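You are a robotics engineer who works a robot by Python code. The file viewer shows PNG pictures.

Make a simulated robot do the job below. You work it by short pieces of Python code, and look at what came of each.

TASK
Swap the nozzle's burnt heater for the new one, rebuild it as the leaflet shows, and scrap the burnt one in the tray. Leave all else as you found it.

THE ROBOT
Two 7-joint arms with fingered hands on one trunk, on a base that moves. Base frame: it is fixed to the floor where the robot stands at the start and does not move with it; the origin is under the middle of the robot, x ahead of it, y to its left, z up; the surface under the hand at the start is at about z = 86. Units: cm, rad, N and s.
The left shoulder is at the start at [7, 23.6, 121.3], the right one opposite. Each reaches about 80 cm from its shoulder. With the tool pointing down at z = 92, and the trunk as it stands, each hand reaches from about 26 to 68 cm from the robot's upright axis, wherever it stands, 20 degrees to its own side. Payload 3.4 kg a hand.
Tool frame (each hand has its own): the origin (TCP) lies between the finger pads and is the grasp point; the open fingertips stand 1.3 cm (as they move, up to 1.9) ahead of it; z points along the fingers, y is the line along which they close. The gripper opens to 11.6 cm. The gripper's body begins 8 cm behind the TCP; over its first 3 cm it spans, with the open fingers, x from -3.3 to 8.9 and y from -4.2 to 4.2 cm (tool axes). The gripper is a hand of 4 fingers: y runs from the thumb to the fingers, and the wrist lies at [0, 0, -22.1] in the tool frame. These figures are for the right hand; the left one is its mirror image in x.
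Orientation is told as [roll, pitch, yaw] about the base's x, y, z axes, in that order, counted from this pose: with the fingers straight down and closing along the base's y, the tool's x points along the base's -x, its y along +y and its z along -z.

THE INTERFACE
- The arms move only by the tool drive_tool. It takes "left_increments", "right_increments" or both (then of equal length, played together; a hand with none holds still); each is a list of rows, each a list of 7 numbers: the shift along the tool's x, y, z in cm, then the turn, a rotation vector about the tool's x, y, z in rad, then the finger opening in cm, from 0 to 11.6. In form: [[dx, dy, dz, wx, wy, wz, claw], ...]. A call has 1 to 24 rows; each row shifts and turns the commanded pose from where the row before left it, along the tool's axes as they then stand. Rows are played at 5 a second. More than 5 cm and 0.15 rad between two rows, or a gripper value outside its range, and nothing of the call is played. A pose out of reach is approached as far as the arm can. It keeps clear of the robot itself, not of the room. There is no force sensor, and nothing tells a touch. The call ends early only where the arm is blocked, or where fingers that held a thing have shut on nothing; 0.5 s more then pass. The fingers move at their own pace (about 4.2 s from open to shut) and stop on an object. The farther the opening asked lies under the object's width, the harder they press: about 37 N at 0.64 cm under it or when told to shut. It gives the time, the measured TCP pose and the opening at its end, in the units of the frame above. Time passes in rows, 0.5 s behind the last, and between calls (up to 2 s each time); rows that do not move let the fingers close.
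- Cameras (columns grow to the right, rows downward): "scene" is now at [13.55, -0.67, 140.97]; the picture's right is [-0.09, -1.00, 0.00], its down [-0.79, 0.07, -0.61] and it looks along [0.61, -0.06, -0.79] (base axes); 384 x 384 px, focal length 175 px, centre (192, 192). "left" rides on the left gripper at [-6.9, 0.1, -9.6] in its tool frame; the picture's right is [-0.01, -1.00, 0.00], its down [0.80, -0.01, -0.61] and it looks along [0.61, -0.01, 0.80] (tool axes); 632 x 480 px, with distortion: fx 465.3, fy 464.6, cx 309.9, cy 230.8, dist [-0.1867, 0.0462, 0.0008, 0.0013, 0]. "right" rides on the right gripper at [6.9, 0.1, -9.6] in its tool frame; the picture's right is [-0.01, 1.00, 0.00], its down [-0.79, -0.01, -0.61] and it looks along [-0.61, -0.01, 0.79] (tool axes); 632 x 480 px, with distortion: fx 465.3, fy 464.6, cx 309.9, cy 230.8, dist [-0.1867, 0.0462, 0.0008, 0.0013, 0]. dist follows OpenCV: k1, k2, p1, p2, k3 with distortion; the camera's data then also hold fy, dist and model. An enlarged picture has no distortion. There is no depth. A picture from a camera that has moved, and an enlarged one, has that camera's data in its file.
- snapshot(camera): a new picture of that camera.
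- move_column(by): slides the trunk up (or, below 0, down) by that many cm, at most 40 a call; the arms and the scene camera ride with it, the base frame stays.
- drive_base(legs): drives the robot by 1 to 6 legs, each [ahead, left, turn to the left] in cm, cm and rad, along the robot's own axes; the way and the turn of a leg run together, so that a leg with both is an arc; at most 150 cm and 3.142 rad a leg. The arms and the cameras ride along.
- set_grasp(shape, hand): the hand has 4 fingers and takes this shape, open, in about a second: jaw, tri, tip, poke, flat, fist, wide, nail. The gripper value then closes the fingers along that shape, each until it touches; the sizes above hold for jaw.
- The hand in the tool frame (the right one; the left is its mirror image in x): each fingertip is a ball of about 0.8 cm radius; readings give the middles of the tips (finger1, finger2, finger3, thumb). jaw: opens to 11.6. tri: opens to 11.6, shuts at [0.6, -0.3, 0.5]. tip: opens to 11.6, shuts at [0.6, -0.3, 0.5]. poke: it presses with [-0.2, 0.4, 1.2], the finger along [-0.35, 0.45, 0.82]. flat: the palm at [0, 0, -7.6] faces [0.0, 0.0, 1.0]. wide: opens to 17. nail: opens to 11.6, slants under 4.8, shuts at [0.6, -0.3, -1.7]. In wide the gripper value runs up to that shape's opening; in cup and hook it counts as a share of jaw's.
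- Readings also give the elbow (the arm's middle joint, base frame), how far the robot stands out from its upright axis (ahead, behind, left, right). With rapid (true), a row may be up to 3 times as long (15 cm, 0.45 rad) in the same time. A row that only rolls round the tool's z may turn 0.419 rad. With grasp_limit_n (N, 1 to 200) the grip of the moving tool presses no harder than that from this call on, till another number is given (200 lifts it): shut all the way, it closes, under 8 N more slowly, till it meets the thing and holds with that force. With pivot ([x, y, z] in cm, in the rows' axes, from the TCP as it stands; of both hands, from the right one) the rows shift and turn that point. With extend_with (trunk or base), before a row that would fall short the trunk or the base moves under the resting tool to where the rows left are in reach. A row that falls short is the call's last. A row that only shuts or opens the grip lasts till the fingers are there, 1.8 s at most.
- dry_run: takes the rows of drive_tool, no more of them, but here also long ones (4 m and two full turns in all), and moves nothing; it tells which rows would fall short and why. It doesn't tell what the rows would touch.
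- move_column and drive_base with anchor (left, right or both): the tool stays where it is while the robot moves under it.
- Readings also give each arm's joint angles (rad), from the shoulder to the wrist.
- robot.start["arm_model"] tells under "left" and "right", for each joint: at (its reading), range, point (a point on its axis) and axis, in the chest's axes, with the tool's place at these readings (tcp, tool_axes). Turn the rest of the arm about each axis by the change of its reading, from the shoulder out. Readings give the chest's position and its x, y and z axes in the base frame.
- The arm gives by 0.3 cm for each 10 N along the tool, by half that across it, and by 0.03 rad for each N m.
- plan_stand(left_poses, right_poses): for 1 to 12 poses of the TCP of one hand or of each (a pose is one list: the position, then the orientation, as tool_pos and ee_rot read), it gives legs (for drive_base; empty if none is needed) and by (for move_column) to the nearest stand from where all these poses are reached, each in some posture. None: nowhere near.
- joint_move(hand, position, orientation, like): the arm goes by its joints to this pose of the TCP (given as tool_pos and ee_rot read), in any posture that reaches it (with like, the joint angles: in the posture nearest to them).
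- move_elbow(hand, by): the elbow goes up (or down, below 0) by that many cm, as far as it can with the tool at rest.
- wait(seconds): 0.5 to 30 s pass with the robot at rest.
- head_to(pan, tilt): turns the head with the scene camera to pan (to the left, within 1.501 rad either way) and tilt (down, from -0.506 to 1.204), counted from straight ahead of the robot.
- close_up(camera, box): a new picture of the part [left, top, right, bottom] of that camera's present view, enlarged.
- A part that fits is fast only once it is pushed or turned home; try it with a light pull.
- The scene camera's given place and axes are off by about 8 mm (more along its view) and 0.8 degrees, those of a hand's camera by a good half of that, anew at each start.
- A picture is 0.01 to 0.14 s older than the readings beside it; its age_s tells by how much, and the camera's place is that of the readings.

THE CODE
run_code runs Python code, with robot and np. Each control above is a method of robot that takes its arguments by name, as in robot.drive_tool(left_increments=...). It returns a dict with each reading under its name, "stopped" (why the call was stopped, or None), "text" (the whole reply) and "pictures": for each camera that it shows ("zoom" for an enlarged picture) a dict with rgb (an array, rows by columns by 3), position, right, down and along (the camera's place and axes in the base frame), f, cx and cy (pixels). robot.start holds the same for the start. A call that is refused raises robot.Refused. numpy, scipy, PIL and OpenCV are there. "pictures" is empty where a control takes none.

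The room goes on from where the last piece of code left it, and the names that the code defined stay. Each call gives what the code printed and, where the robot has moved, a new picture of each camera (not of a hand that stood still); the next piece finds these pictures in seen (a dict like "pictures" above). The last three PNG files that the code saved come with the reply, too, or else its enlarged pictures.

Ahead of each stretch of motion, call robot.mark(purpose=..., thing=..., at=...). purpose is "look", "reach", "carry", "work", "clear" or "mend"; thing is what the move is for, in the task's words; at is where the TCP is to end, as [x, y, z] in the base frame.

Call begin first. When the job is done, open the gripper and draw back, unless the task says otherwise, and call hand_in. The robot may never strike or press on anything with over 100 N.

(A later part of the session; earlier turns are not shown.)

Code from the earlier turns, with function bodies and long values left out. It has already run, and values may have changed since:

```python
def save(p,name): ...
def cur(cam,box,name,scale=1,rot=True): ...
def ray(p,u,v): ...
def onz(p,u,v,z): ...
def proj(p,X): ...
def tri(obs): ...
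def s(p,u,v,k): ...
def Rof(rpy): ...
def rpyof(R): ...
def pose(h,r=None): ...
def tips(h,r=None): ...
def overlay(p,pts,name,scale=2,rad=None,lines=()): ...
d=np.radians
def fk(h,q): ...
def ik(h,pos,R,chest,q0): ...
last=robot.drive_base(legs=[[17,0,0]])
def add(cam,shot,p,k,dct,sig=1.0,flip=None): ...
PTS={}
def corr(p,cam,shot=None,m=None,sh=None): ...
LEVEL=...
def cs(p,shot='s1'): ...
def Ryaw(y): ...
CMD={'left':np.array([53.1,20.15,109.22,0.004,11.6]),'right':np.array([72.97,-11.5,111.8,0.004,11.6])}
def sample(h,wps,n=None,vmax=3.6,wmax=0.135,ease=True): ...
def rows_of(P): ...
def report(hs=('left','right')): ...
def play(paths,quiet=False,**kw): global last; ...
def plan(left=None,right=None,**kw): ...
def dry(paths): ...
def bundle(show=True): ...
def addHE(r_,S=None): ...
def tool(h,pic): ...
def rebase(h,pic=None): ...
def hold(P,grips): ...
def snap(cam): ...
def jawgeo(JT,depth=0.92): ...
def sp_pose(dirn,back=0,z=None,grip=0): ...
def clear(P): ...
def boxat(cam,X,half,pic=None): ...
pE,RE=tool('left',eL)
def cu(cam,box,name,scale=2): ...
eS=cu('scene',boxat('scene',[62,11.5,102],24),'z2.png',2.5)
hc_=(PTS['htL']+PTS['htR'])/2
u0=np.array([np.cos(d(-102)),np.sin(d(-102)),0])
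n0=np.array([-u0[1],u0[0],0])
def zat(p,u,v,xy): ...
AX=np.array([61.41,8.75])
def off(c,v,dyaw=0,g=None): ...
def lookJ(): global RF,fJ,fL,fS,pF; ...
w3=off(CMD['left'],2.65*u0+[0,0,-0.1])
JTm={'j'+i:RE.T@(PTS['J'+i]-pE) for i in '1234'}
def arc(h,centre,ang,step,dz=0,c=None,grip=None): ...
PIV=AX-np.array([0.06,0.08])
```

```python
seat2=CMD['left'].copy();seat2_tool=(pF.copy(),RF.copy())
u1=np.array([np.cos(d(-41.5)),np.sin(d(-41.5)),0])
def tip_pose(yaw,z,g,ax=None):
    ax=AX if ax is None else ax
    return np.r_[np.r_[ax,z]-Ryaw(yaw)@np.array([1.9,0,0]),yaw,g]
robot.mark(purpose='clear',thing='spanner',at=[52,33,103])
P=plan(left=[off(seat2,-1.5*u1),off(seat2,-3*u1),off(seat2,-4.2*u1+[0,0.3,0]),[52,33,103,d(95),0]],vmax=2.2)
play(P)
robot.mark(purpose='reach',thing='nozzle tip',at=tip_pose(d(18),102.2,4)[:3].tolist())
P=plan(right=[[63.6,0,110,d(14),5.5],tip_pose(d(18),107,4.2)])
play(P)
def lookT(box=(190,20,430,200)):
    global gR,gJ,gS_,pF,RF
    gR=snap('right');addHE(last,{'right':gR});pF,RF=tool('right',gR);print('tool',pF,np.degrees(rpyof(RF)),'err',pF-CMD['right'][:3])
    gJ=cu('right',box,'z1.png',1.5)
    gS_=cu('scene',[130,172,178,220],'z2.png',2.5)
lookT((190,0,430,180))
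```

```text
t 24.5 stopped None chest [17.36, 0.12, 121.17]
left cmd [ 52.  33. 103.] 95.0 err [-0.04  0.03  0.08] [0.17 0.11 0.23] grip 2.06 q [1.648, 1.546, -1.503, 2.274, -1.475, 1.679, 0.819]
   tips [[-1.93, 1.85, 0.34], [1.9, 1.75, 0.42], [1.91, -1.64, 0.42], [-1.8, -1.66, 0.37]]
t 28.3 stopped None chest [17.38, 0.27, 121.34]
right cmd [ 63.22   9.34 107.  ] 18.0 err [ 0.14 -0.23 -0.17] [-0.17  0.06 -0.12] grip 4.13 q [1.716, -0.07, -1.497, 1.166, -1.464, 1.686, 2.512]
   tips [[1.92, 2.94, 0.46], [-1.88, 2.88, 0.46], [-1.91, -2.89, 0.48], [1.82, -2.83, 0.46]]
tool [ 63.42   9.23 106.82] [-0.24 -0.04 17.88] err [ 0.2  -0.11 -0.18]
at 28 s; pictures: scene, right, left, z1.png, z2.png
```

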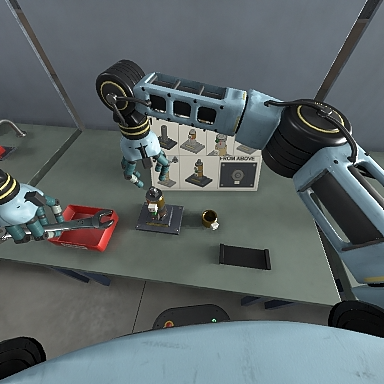

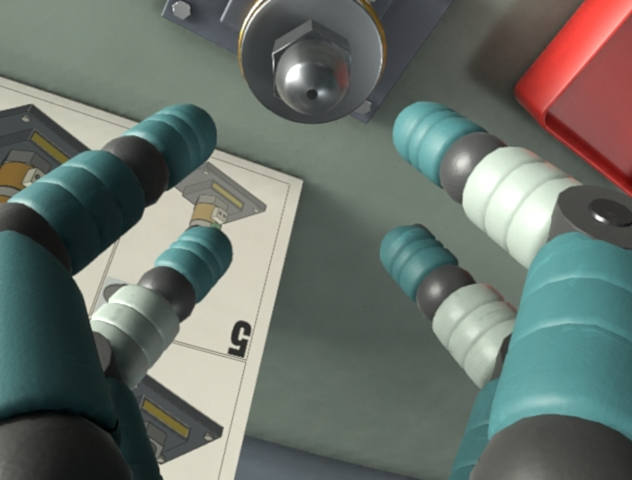

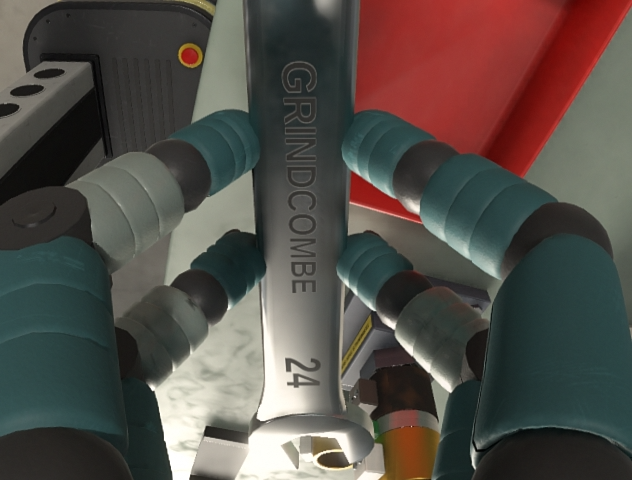

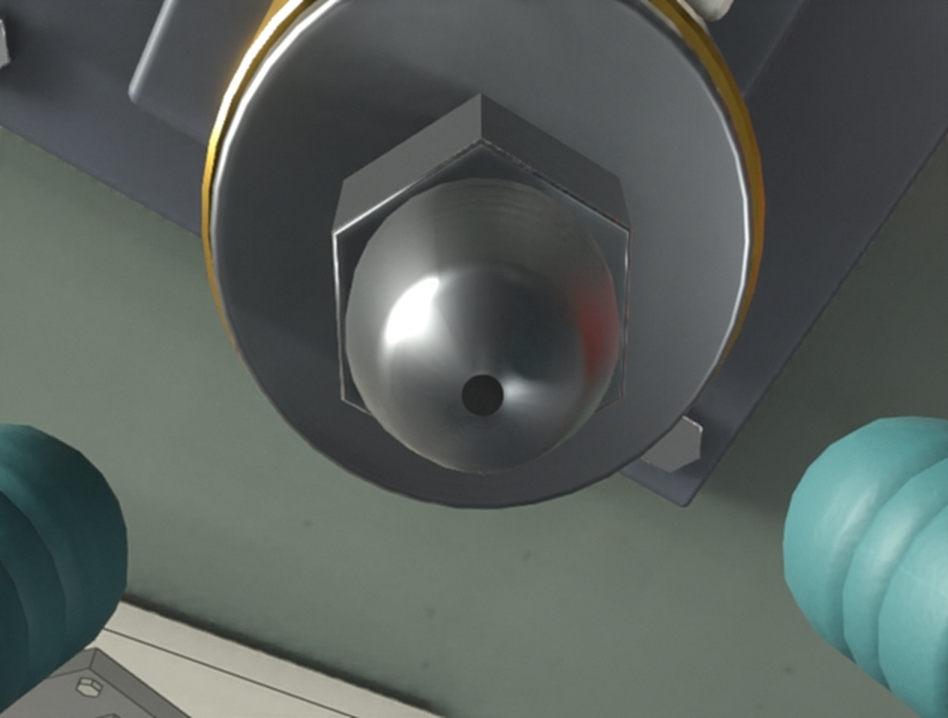

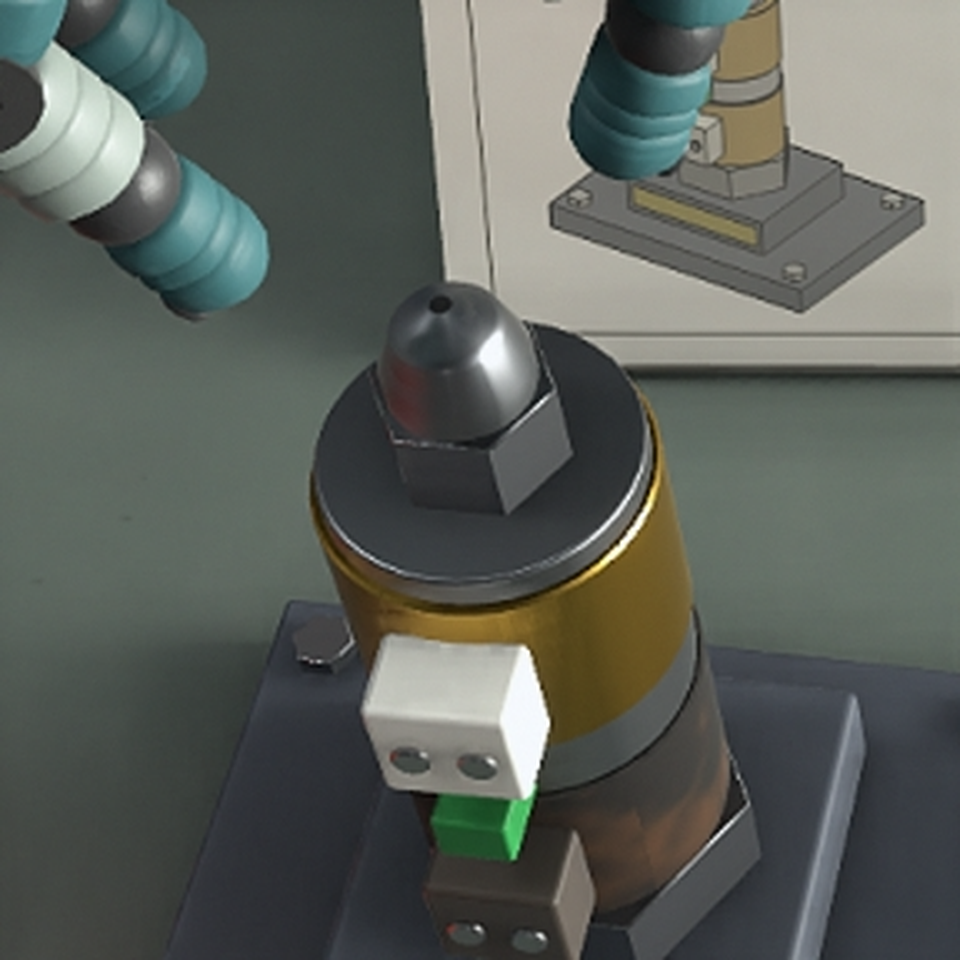

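```python
add('right','r5',gJ,1.5,dict(gtFR=(482,141),gtR=(334,234),gtFL=(628,230),gtL=(623,398),gbFR=(481,95),gbR=(343,181),gbFL=(619,178),gapex=(483,395),pBL=(686,505)),1.5)
add('right','r5',gR,1,dict(bBR=(181,10)),1.0)
add('scene','s5',gS_,2.5,dict(gapex=(441,304),gtFL=(395,441),gtFR=(489,449),gtR=(556,391),gtL=(370,375),gbFR=(505,515),gbR=(572,456),gbFL=(412,505),bBL=(322,640),usL=(410,759),usR=(477,766),pBL=(290,602)),0.8)
LEVEL+= [['gtFR','gtR','gtFL','gtL'],['gbFR','gbR','gbFL']]
bundle(['apex','gapex','gtL','gtR','gtFR','gbFR','htL','htR','hbFR','bBL','usL','usR','lsL','lsR','hc','nsL','nsR','k1','pBL'])
print(RF.T@(PTS['gapex']-pF),RF.T@((PTS['gtL']+PTS['gtR'])/2-pF))
print('apex z before/after',zat(cs(eS,'s4'),646/2.5,431/2.5,PTS['gapex']),zat(cs(gS_,'s5'),441/2.5,304/2.5,PTS['gapex']))
overlay(corr(gR,'right','r5'),pF+np.array(last['right_fingertips'])@RF.T,'z1.png',1.5,0.8)
```

```text
scene [-0.76  0.01 -1.46] [-0.39  0.03 -0.11] +- [0.13 0.12 0.1 ] [0.12 0.13 0.06]
left [ 0.05 -0.08  0.1 ] [-0.32  0.15 -0.03] +- [0.09 0.09 0.09] [0.21 0.21 0.16]
right [0.04 0.08 0.19] [-0.36  0.14 -0.13] +- [0.07 0.08 0.09] [0.15 0.14 0.08]
apex [ 61.47   8.77 103.98] [0.17 0.07 0.19]
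bBL [67.08 14.08 87.81] [0.07 0.06 0.09]
gapex [ 61.34   8.74 104.18] [0.11 0.06 0.17]
gbFR [ 60.11   8.34 100.82] [0.08 0.05 0.14]
gtFR [ 60.1    8.33 102.37] [0.09 0.05 0.14]
gtL [ 61.67  10.09 102.36] [0.1  0.06 0.14]
gtR [ 61.11   7.43 102.37] [0.09 0.05 0.14]
hbFR [ 60.15   8.34 100.72] [0.08 0.05 0.09]
hc [58.74 -8.34 89.95] [0.1  0.06 0.16]
htL [ 61.66  10.07 102.25] [0.08 0.06 0.08]
htR [ 61.17   7.41 102.26] [0.08 0.05 0.09]
k1 [ 51.49 -13.86  85.82] [0.11 0.08 0.18]
lsL [57.74 10.09 93.02] [0.08 0.06 0.11]
lsR [57.54  9.12 93.03] [0.08 0.06 0.11]
nsL [55.06 -9.53 87.91] [0.08 0.06 0.13]
nsR [ 55.51 -10.47  87.91] [0.08 0.06 0.13]
pBL [68.39 14.9  87.26] [0.17 0.09 0.3 ]
usL [57.72 10.07 98.24] [0.12 0.06 0.16]
usR [57.51  9.08 98.24] [0.12 0.06 0.16]
  resid r1 lC [-2.54 -0.09]
cost 32.086157697504284
[2.13 0.19 2.63] [2.08 0.19 4.45]
apex z before/after 104.13150460043573 104.18438471713395
at 28 s; pictures: z1.png
```

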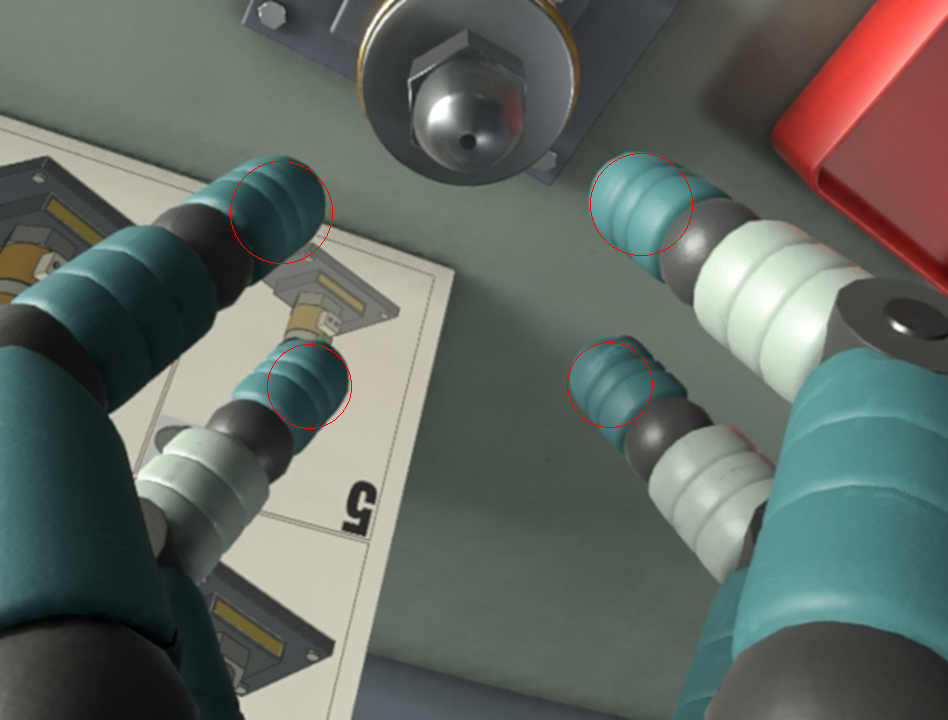

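```python
AX=np.array([61.39,8.75]);rebase('right',gR)
P=plan(right=[tip_pose(d(18),102.27,3.5)],vmax=1.6)
play(hold(P,[1.6]))
pF,RF=tool('right',snap('right'));print(pF-CMD['right'][:3])
robot.mark(purpose='work',thing='nozzle tip',at=tip_pose(d(318),102.5,0)[:3].tolist())
play({'right':arc('right',AX,d(120),0.14,dz=0.1)})
lookT((190,40,430,220))
```

```text
t 30.8 stopped None chest [17.37, 0.16, 121.34]
right cmd [ 63.2    9.34 102.27] 18.0 err [-0.2   0.05  0.06] [-0.17  0.06 -0.07] grip 2.08 q [1.644, -0.059, -1.553, 1.215, -1.51, 1.609, 2.538]
   tips [[1.93, 1.5, 0.28], [-1.93, 0.48, -0.14], [-1.9, -0.5, -0.1], [1.9, -1.84, 0.28]]
[-0.03  0.14 -0.03]
t 34.5 stopped None chest [17.59, 0.07, 121.41]
right cmd [ 59.98  10.02 102.37] 138.0 err [ 0.06 -0.08  0.21] [ 0.23  0.17 -0.32] grip 1.87 q [1.634, -0.045, -1.529, 1.333, -1.522, 1.627, 0.553]
   tips [[1.87, 1.55, 0.42], [-1.92, 0.47, -0.09], [-1.94, -0.57, -0.06], [1.96, -1.81, 0.45]]
tool [ 60.14  10.05 102.51] [  0.26   0.05 137.68] err [0.16 0.03 0.14]
at 34 s; pictures: scene, right, z1.png, z2.png
```

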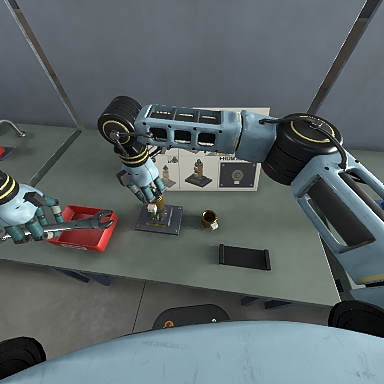

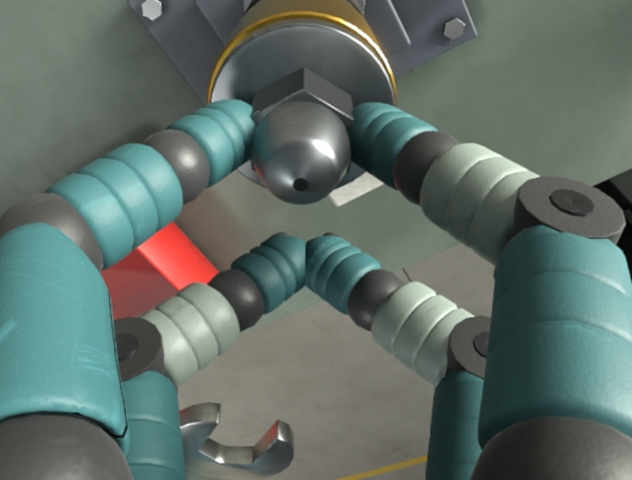

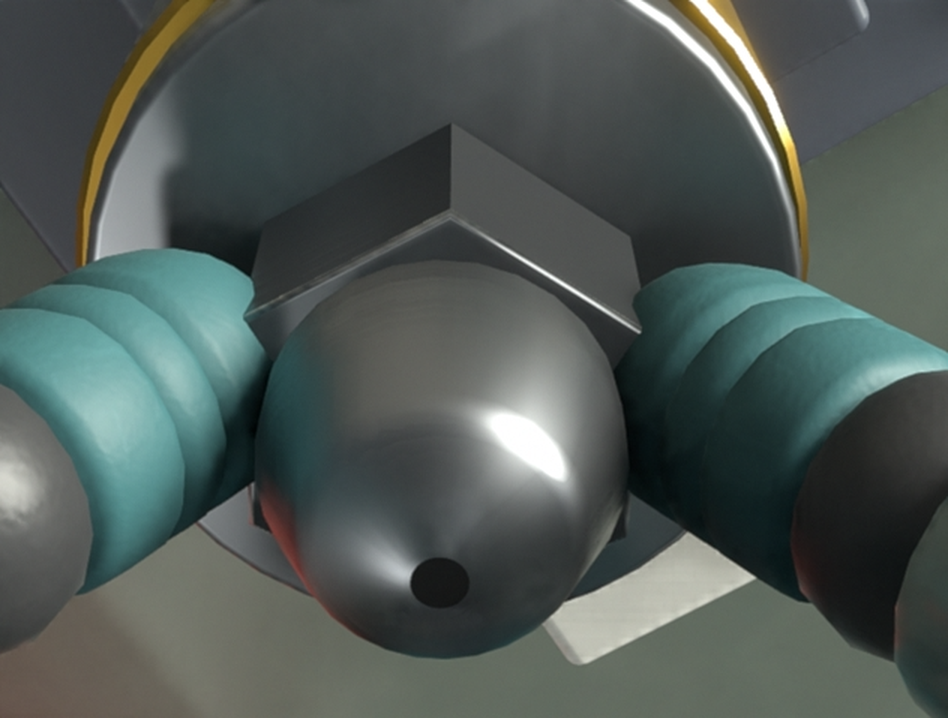

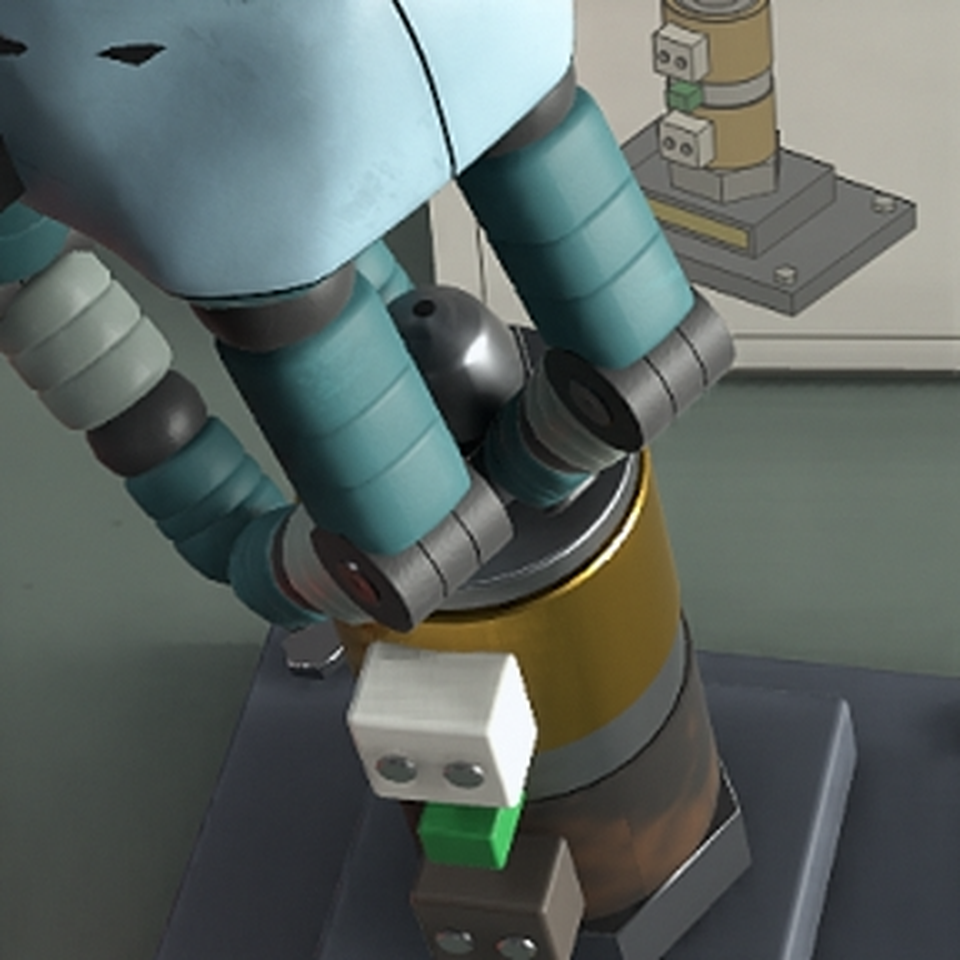

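```python
def apex(us,ur):
    X,e=tri([s(corr(gS_,'scene'),*us,2.5),s(corr(gJ,'right'),*ur,1.5)])
    print('apex',X,np.round(e,3),'in tool',RF.T@(X-pF),'z on axis',zat(corr(gS_,'scene'),us[0]/2.5,us[1]/2.5,PTS['gapex']));return X
apex((425,307),(440,583))
play({'right':arc('right',AX+[0.02,0.02],d(180),0.14,dz=0.25)})
lookT((190,40,430,220))
```

```text
apex [ 61.56   8.84 104.06] [0.08 0.08] in tool [ 1.86 -0.05 -1.54] z on axis 104.26124375819165
t 39.8 stopped None chest [17.58, 0.23, 121.39]
right cmd [ 62.84   7.52 102.62] 318.0 err [-0.12  0.21  0.13] [-0.46 -0.06  0.17] grip 1.85 q [1.614, 0.007, -1.504, 1.302, -1.546, 1.653, -2.681]
   tips [[1.89, 1.73, 0.42], [-1.9, 0.58, 0.01], [-1.94, -0.57, -0.06], [1.87, -1.75, 0.44]]
tool [ 62.77   7.66 102.67] [ -0.51  -0.05 -41.92] err [-0.08  0.14  0.05]
at 40 s; pictures: scene, right, z1.png, z2.png
```

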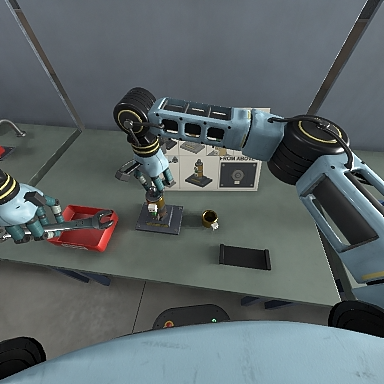

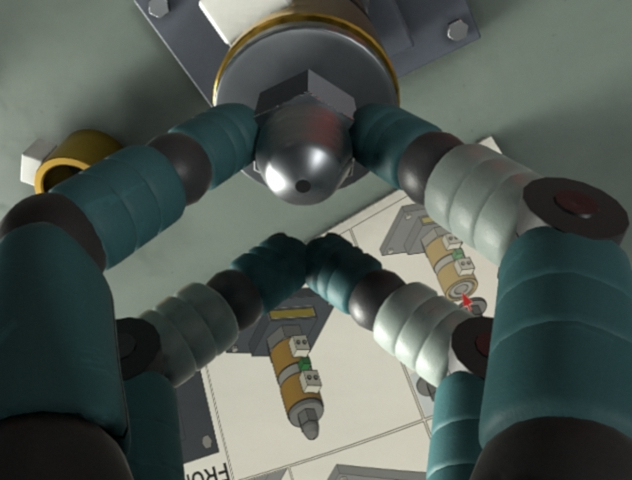

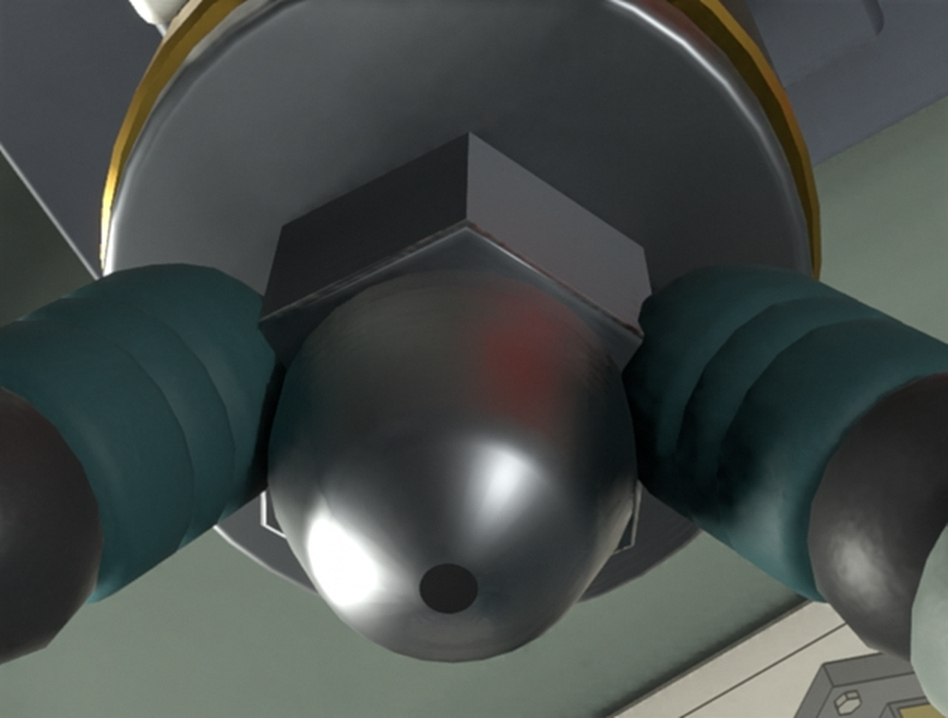

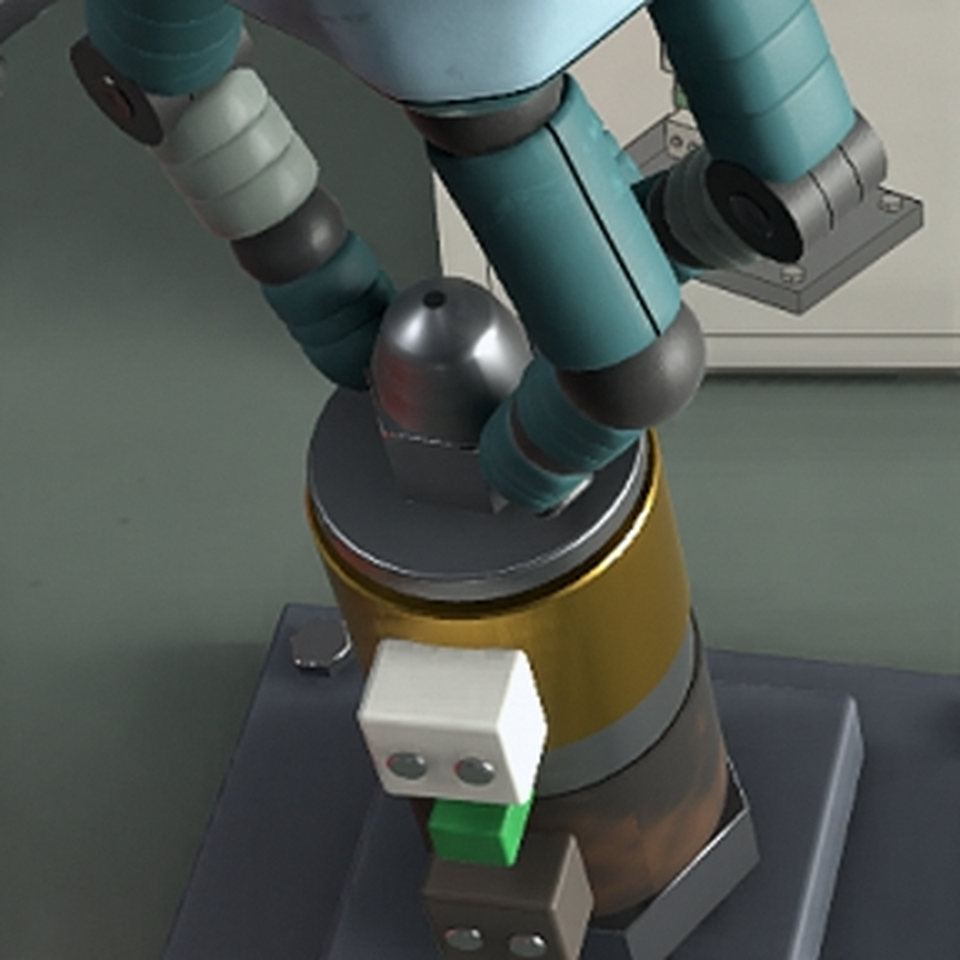

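```python
apex((434,299),(448,588))
play(plan(right=[off(CMD['right'],[0,0,0.3])],vmax=0.3))
lookT((190,40,430,220))
```

```text
apex [ 61.44   8.78 104.21] [0.03 0.03] in tool [ 1.73 -0.07 -1.54] z on axis 104.36496966785539
t 40.9 stopped None chest [17.58, 0.26, 121.38]
right cmd [ 62.84   7.52 102.92] 318.0 err [-0.1   0.13  0.01] [-0.29  0.06  0.17] grip 1.73 q [1.618, 0.009, -1.501, 1.302, -1.546, 1.653, -2.681]
   tips [[1.89, 1.73, 0.42], [-1.93, 0.61, 0.09], [-1.86, -0.76, 0.07], [1.92, -1.8, 0.52]]
tool [ 62.77   7.79 102.96] [ -0.28  -0.   -42.01] err [-0.07  0.27  0.04]
at 41 s; pictures: scene, z1.png, z2.png
```

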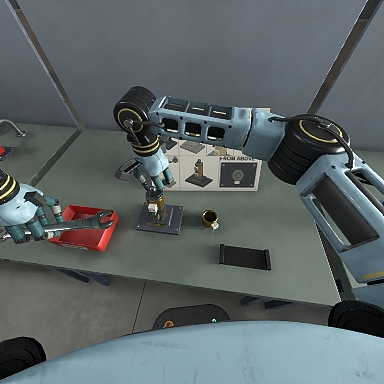

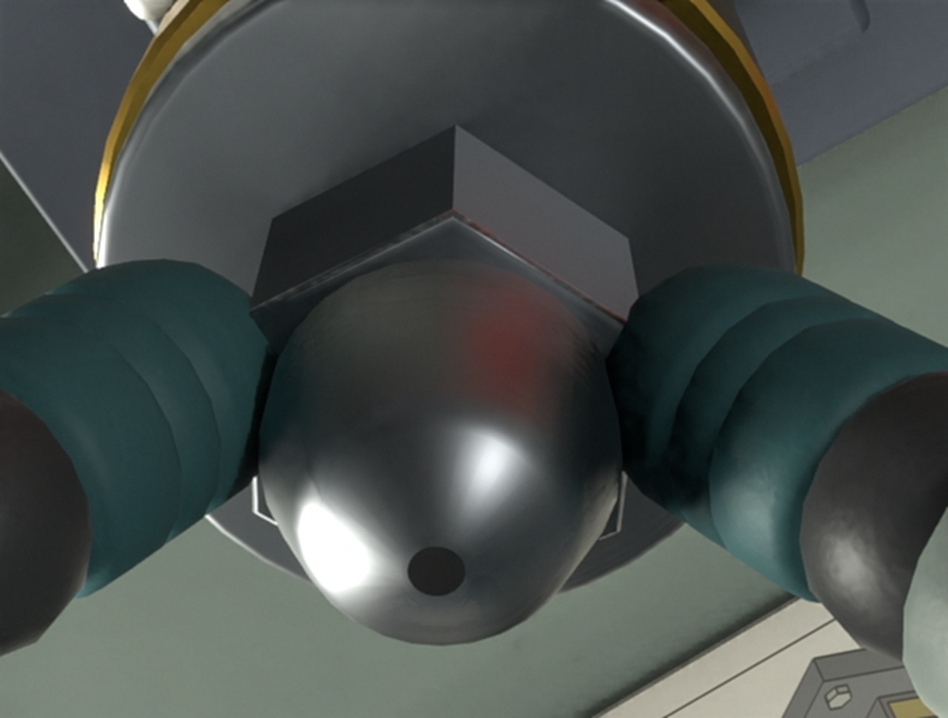

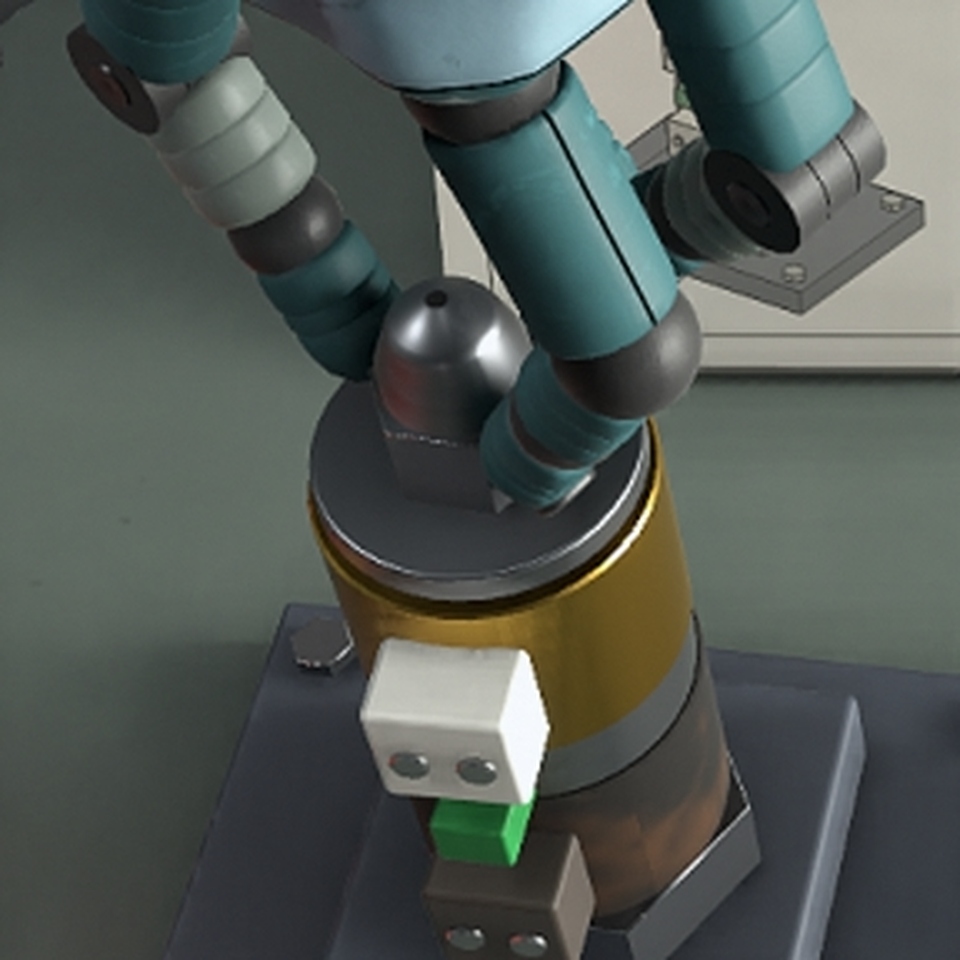

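```python
def tiparc(y0,y1,z0,z1,g0,g1=None,step=0.145,ax=None):
    n=int(np.ceil(abs(y1-y0)/step));g1=g0 if g1 is None else g1
    return np.array([tip_pose(y0+(y1-y0)*u,z0+(z1-z0)*u,g0+(g1-g0)*u,ax) for u in np.linspace(0,1,n+1)])[1:]
AXR=AX+[0.02,-0.05]
c=CMD['right'].copy()
robot.mark(purpose='reach',thing='nozzle tip',at=tip_pose(d(15),102.5,0)[:3].tolist())
Q=np.vstack([c,off(c,0,g=4.3),tiparc(c[3],d(15),c[2],102.5,4.3,3.9,ax=AXR)])
play({'right':Q})
lookT((190,40,430,220))
```

```text
t 50.4 stopped None chest [17.29, 0.27, 121.31]
right cmd [ 63.25   9.19 102.5 ] 15.0 err [-0.19  0.13  0.32] [-0.11  0.34 -0.05] grip 3.84 q [1.658, -0.059, -1.56, 1.204, -1.489, 1.609, 2.58]
   tips [[1.96, 2.81, 0.42], [-1.87, 2.69, 0.59], [-1.82, -2.85, 0.4], [1.82, -2.84, 0.53]]
tool [ 63.12   9.39 102.66] [-0.03  0.42 14.77] err [-0.12  0.2   0.16]
at 50 s; pictures: scene, right, z1.png, z2.png
```

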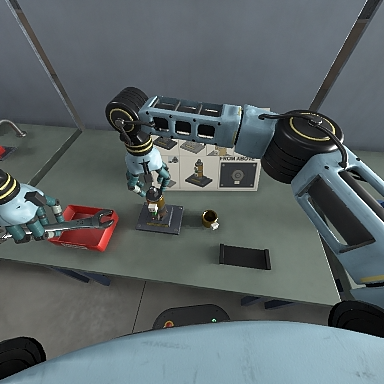

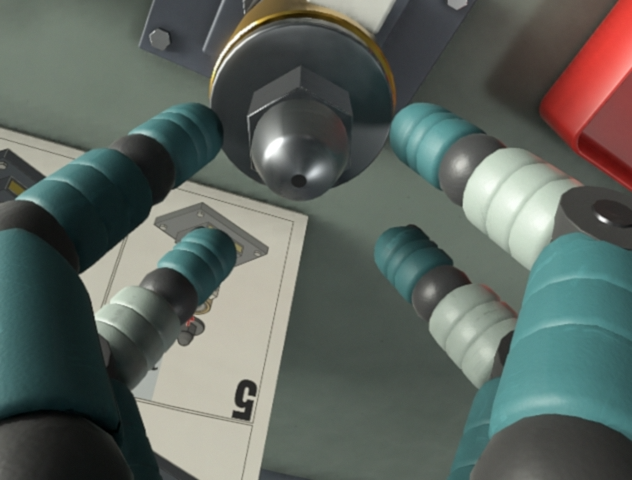

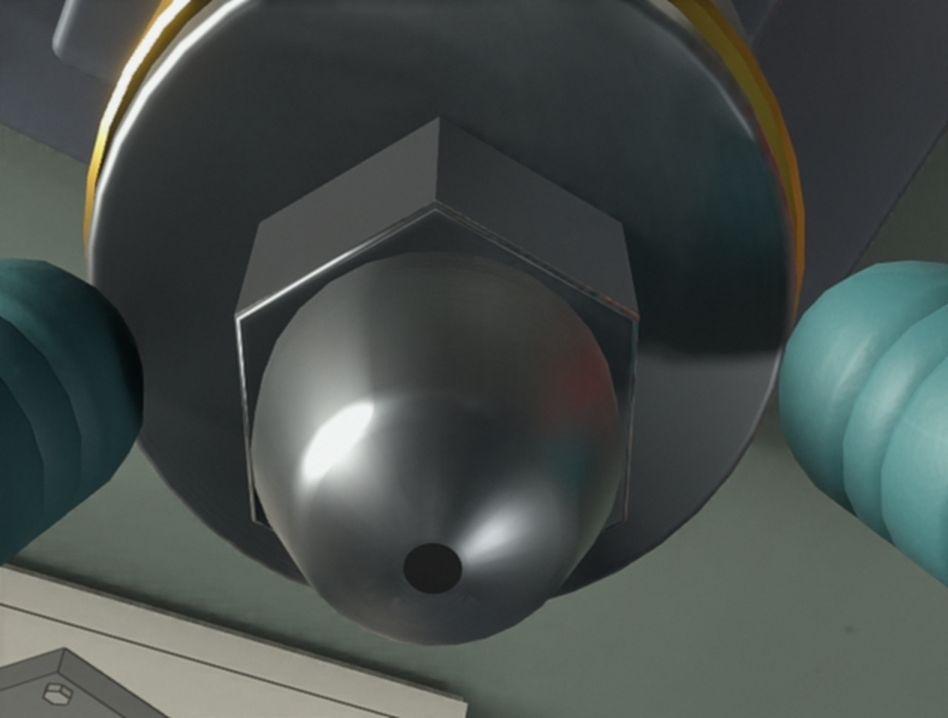

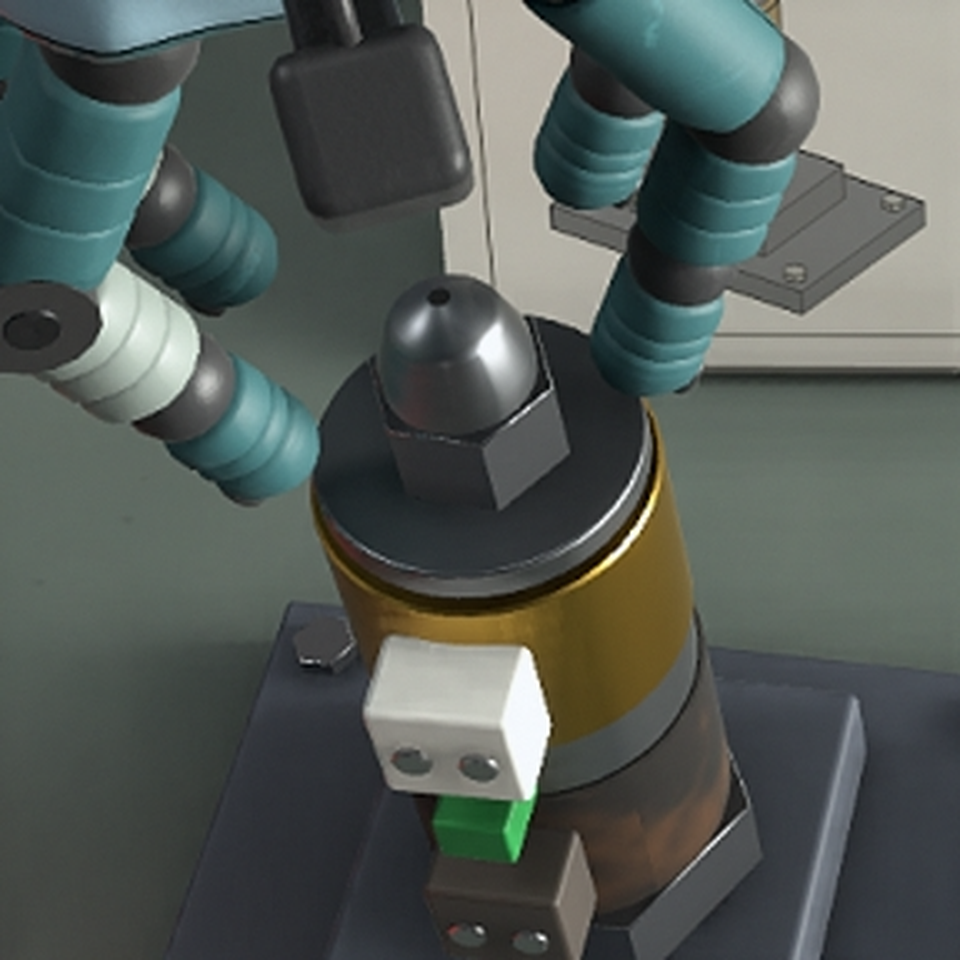

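```python
apex((439,297),(432,569))
AXR=AX+[0.03,-0.1]
c=CMD['right'].copy()
robot.mark(purpose='work',thing='nozzle tip',at=tip_pose(d(315),102.9,0)[:3].tolist())
c1=tip_pose(d(15),102.38,3.4,AXR)
Q=np.vstack([c,c1,off(c1,0,g=1.6),tiparc(d(15),d(315),102.38,102.9,1.6,ax=AXR)])
play({'right':Q})
lookT((190,40,430,220))
```

```text
apex [ 61.12   8.71 104.6 ] [0.03 0.03] in tool [ 2.12 -0.15 -1.92] z on axis 104.35371989580517
t 59.9 stopped None chest [17.47, 0.23, 121.36]
right cmd [ 62.76   7.31 102.9 ] 315.0 err [-0.06  0.19  0.02] [-0.11  0.17  0.37] grip 1.8 q [1.616, 0.023, -1.503, 1.316, -1.545, 1.648, -2.632]
   tips [[1.9, 1.84, 0.42], [-1.92, 0.53, 0.13], [-1.85, -0.51, 0.0], [1.76, -1.65, 0.41]]
tool [ 62.88   7.45 102.94] [ -0.1    0.06 -44.75] err [0.12 0.15 0.04]
at 60 s; pictures: scene, right, z1.png, z2.png
```

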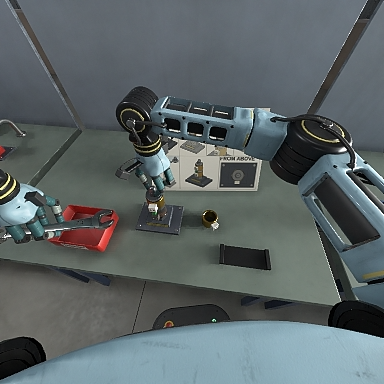

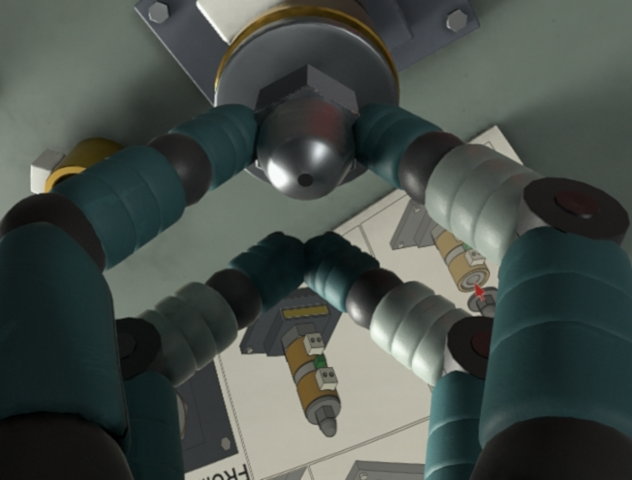

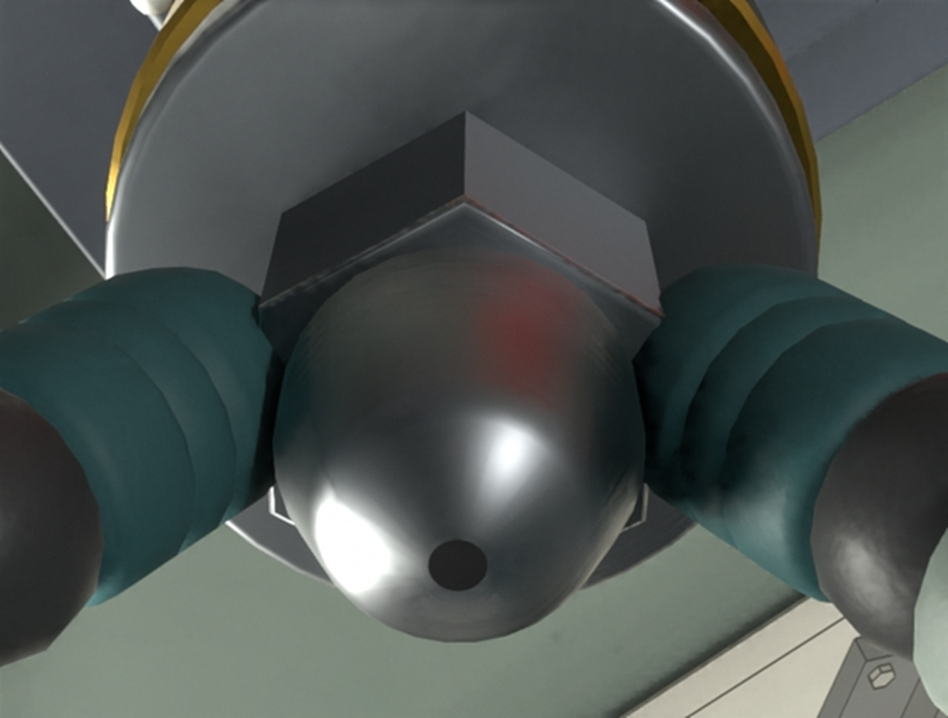

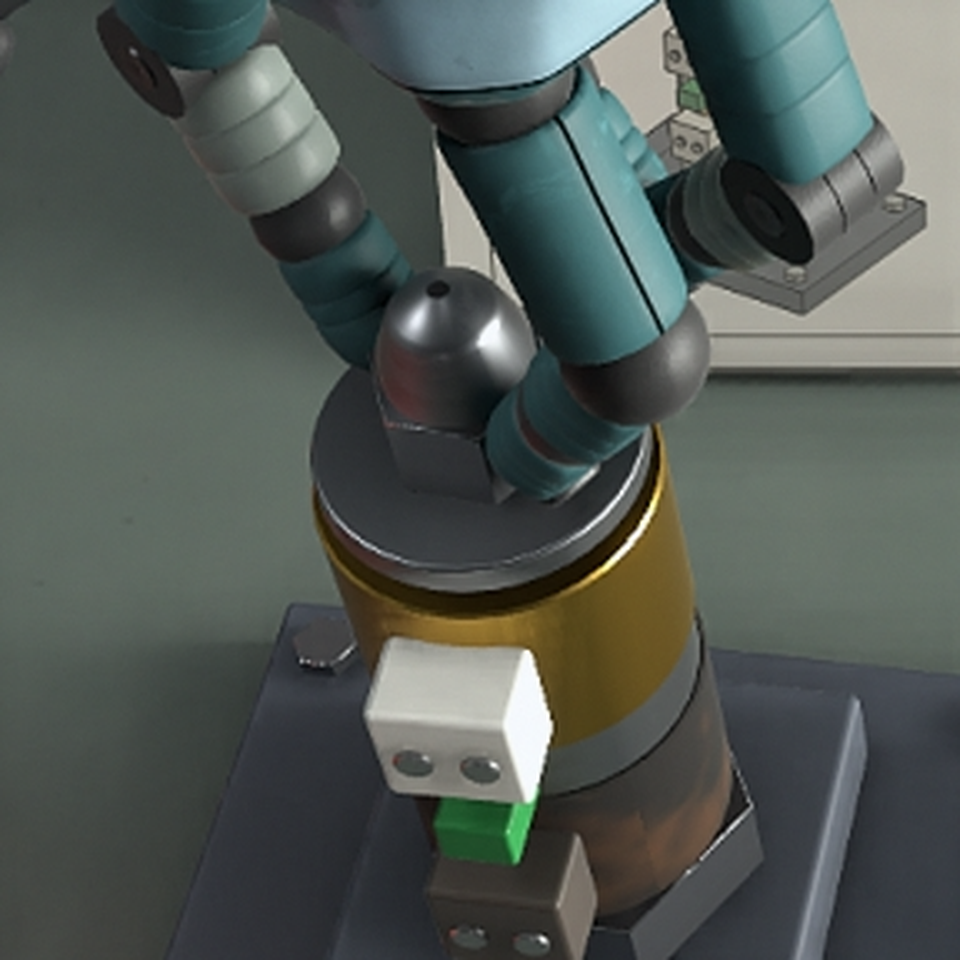

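```python
apex((438,289),(457,565))
tip_out=CMD['right'].copy()
play(plan(right=[off(CMD['right'],[0,0,0.27])],vmax=0.3))
lookT((190,40,430,220))
```

```text
apex [ 61.56   8.77 104.36] [0.04 0.04] in tool [ 1.87  0.   -1.42] z on axis 104.56742193872918
t 60.7 stopped None chest [17.64, 0.21, 121.43]
right cmd [ 62.76   7.31 103.17] 315.0 err [-0.08  0.17 -0.05] [-0.23  0.11  0.37] grip 1.8 q [1.62, 0.023, -1.501, 1.321, -1.543, 1.651, -2.625]
   tips [[1.9, 1.84, 0.42], [-1.86, 0.6, 0.0], [-1.87, -0.78, 0.09], [1.94, -1.69, 0.42]]
tool [ 62.74   7.41 102.96] [ -0.22   0.   -44.73] err [-0.02  0.1  -0.21]
at 61 s; pictures: scene, z1.png, z2.png
```

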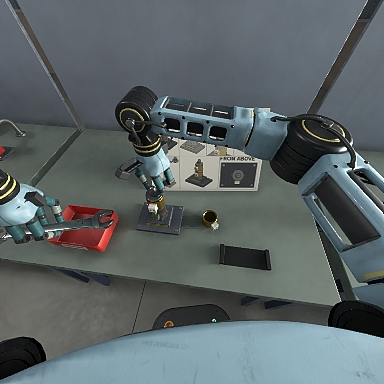

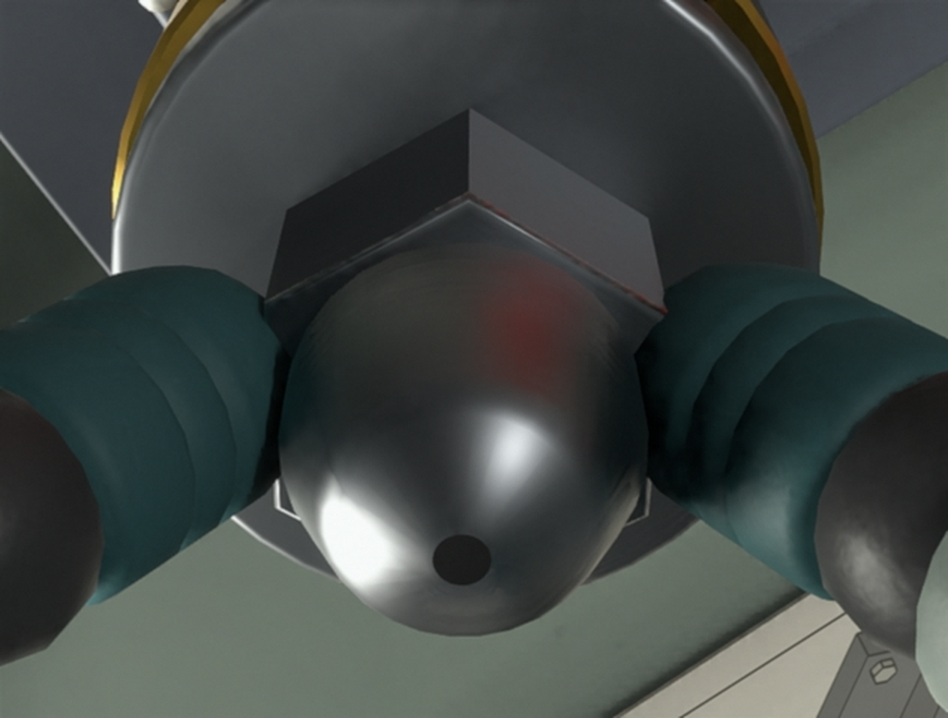

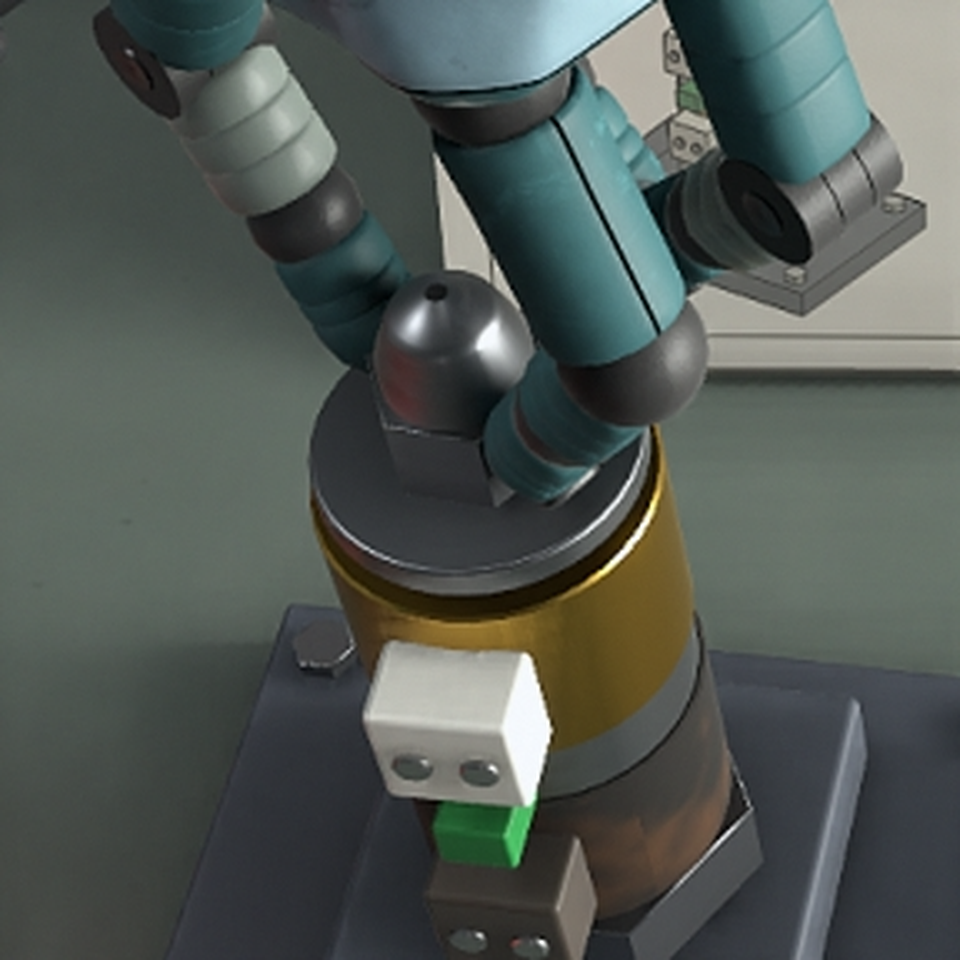

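```python
c=CMD['right'].copy()
robot.mark(purpose='reach',thing='nozzle tip',at=tip_pose(d(14),102.6,0)[:3].tolist())
Q=np.vstack([c,off(c,0,g=4.3),tiparc(c[3],d(14),c[2],102.6,4.3,3.7,ax=AXR)])
play({'right':Q})
lookT((190,40,430,220))
```

```text
t 70.2 stopped None chest [17.33, 0.27, 121.26]
right cmd [ 63.26   9.11 102.6 ] 14.0 err [-0.16  0.04  0.11] [-0.06  0.29 -0.08] grip 3.73 q [1.672, -0.054, -1.574, 1.208, -1.471, 1.6, 2.597]
   tips [[1.83, 2.63, 0.45], [-1.9, 2.58, 0.56], [-1.91, -2.6, 0.54], [1.86, -2.64, 0.4]]
tool [ 63.14   9.21 102.68] [-0.09  0.33 13.88] err [-0.12  0.1   0.08]
at 70 s; pictures: scene, right, z1.png, z2.png
```

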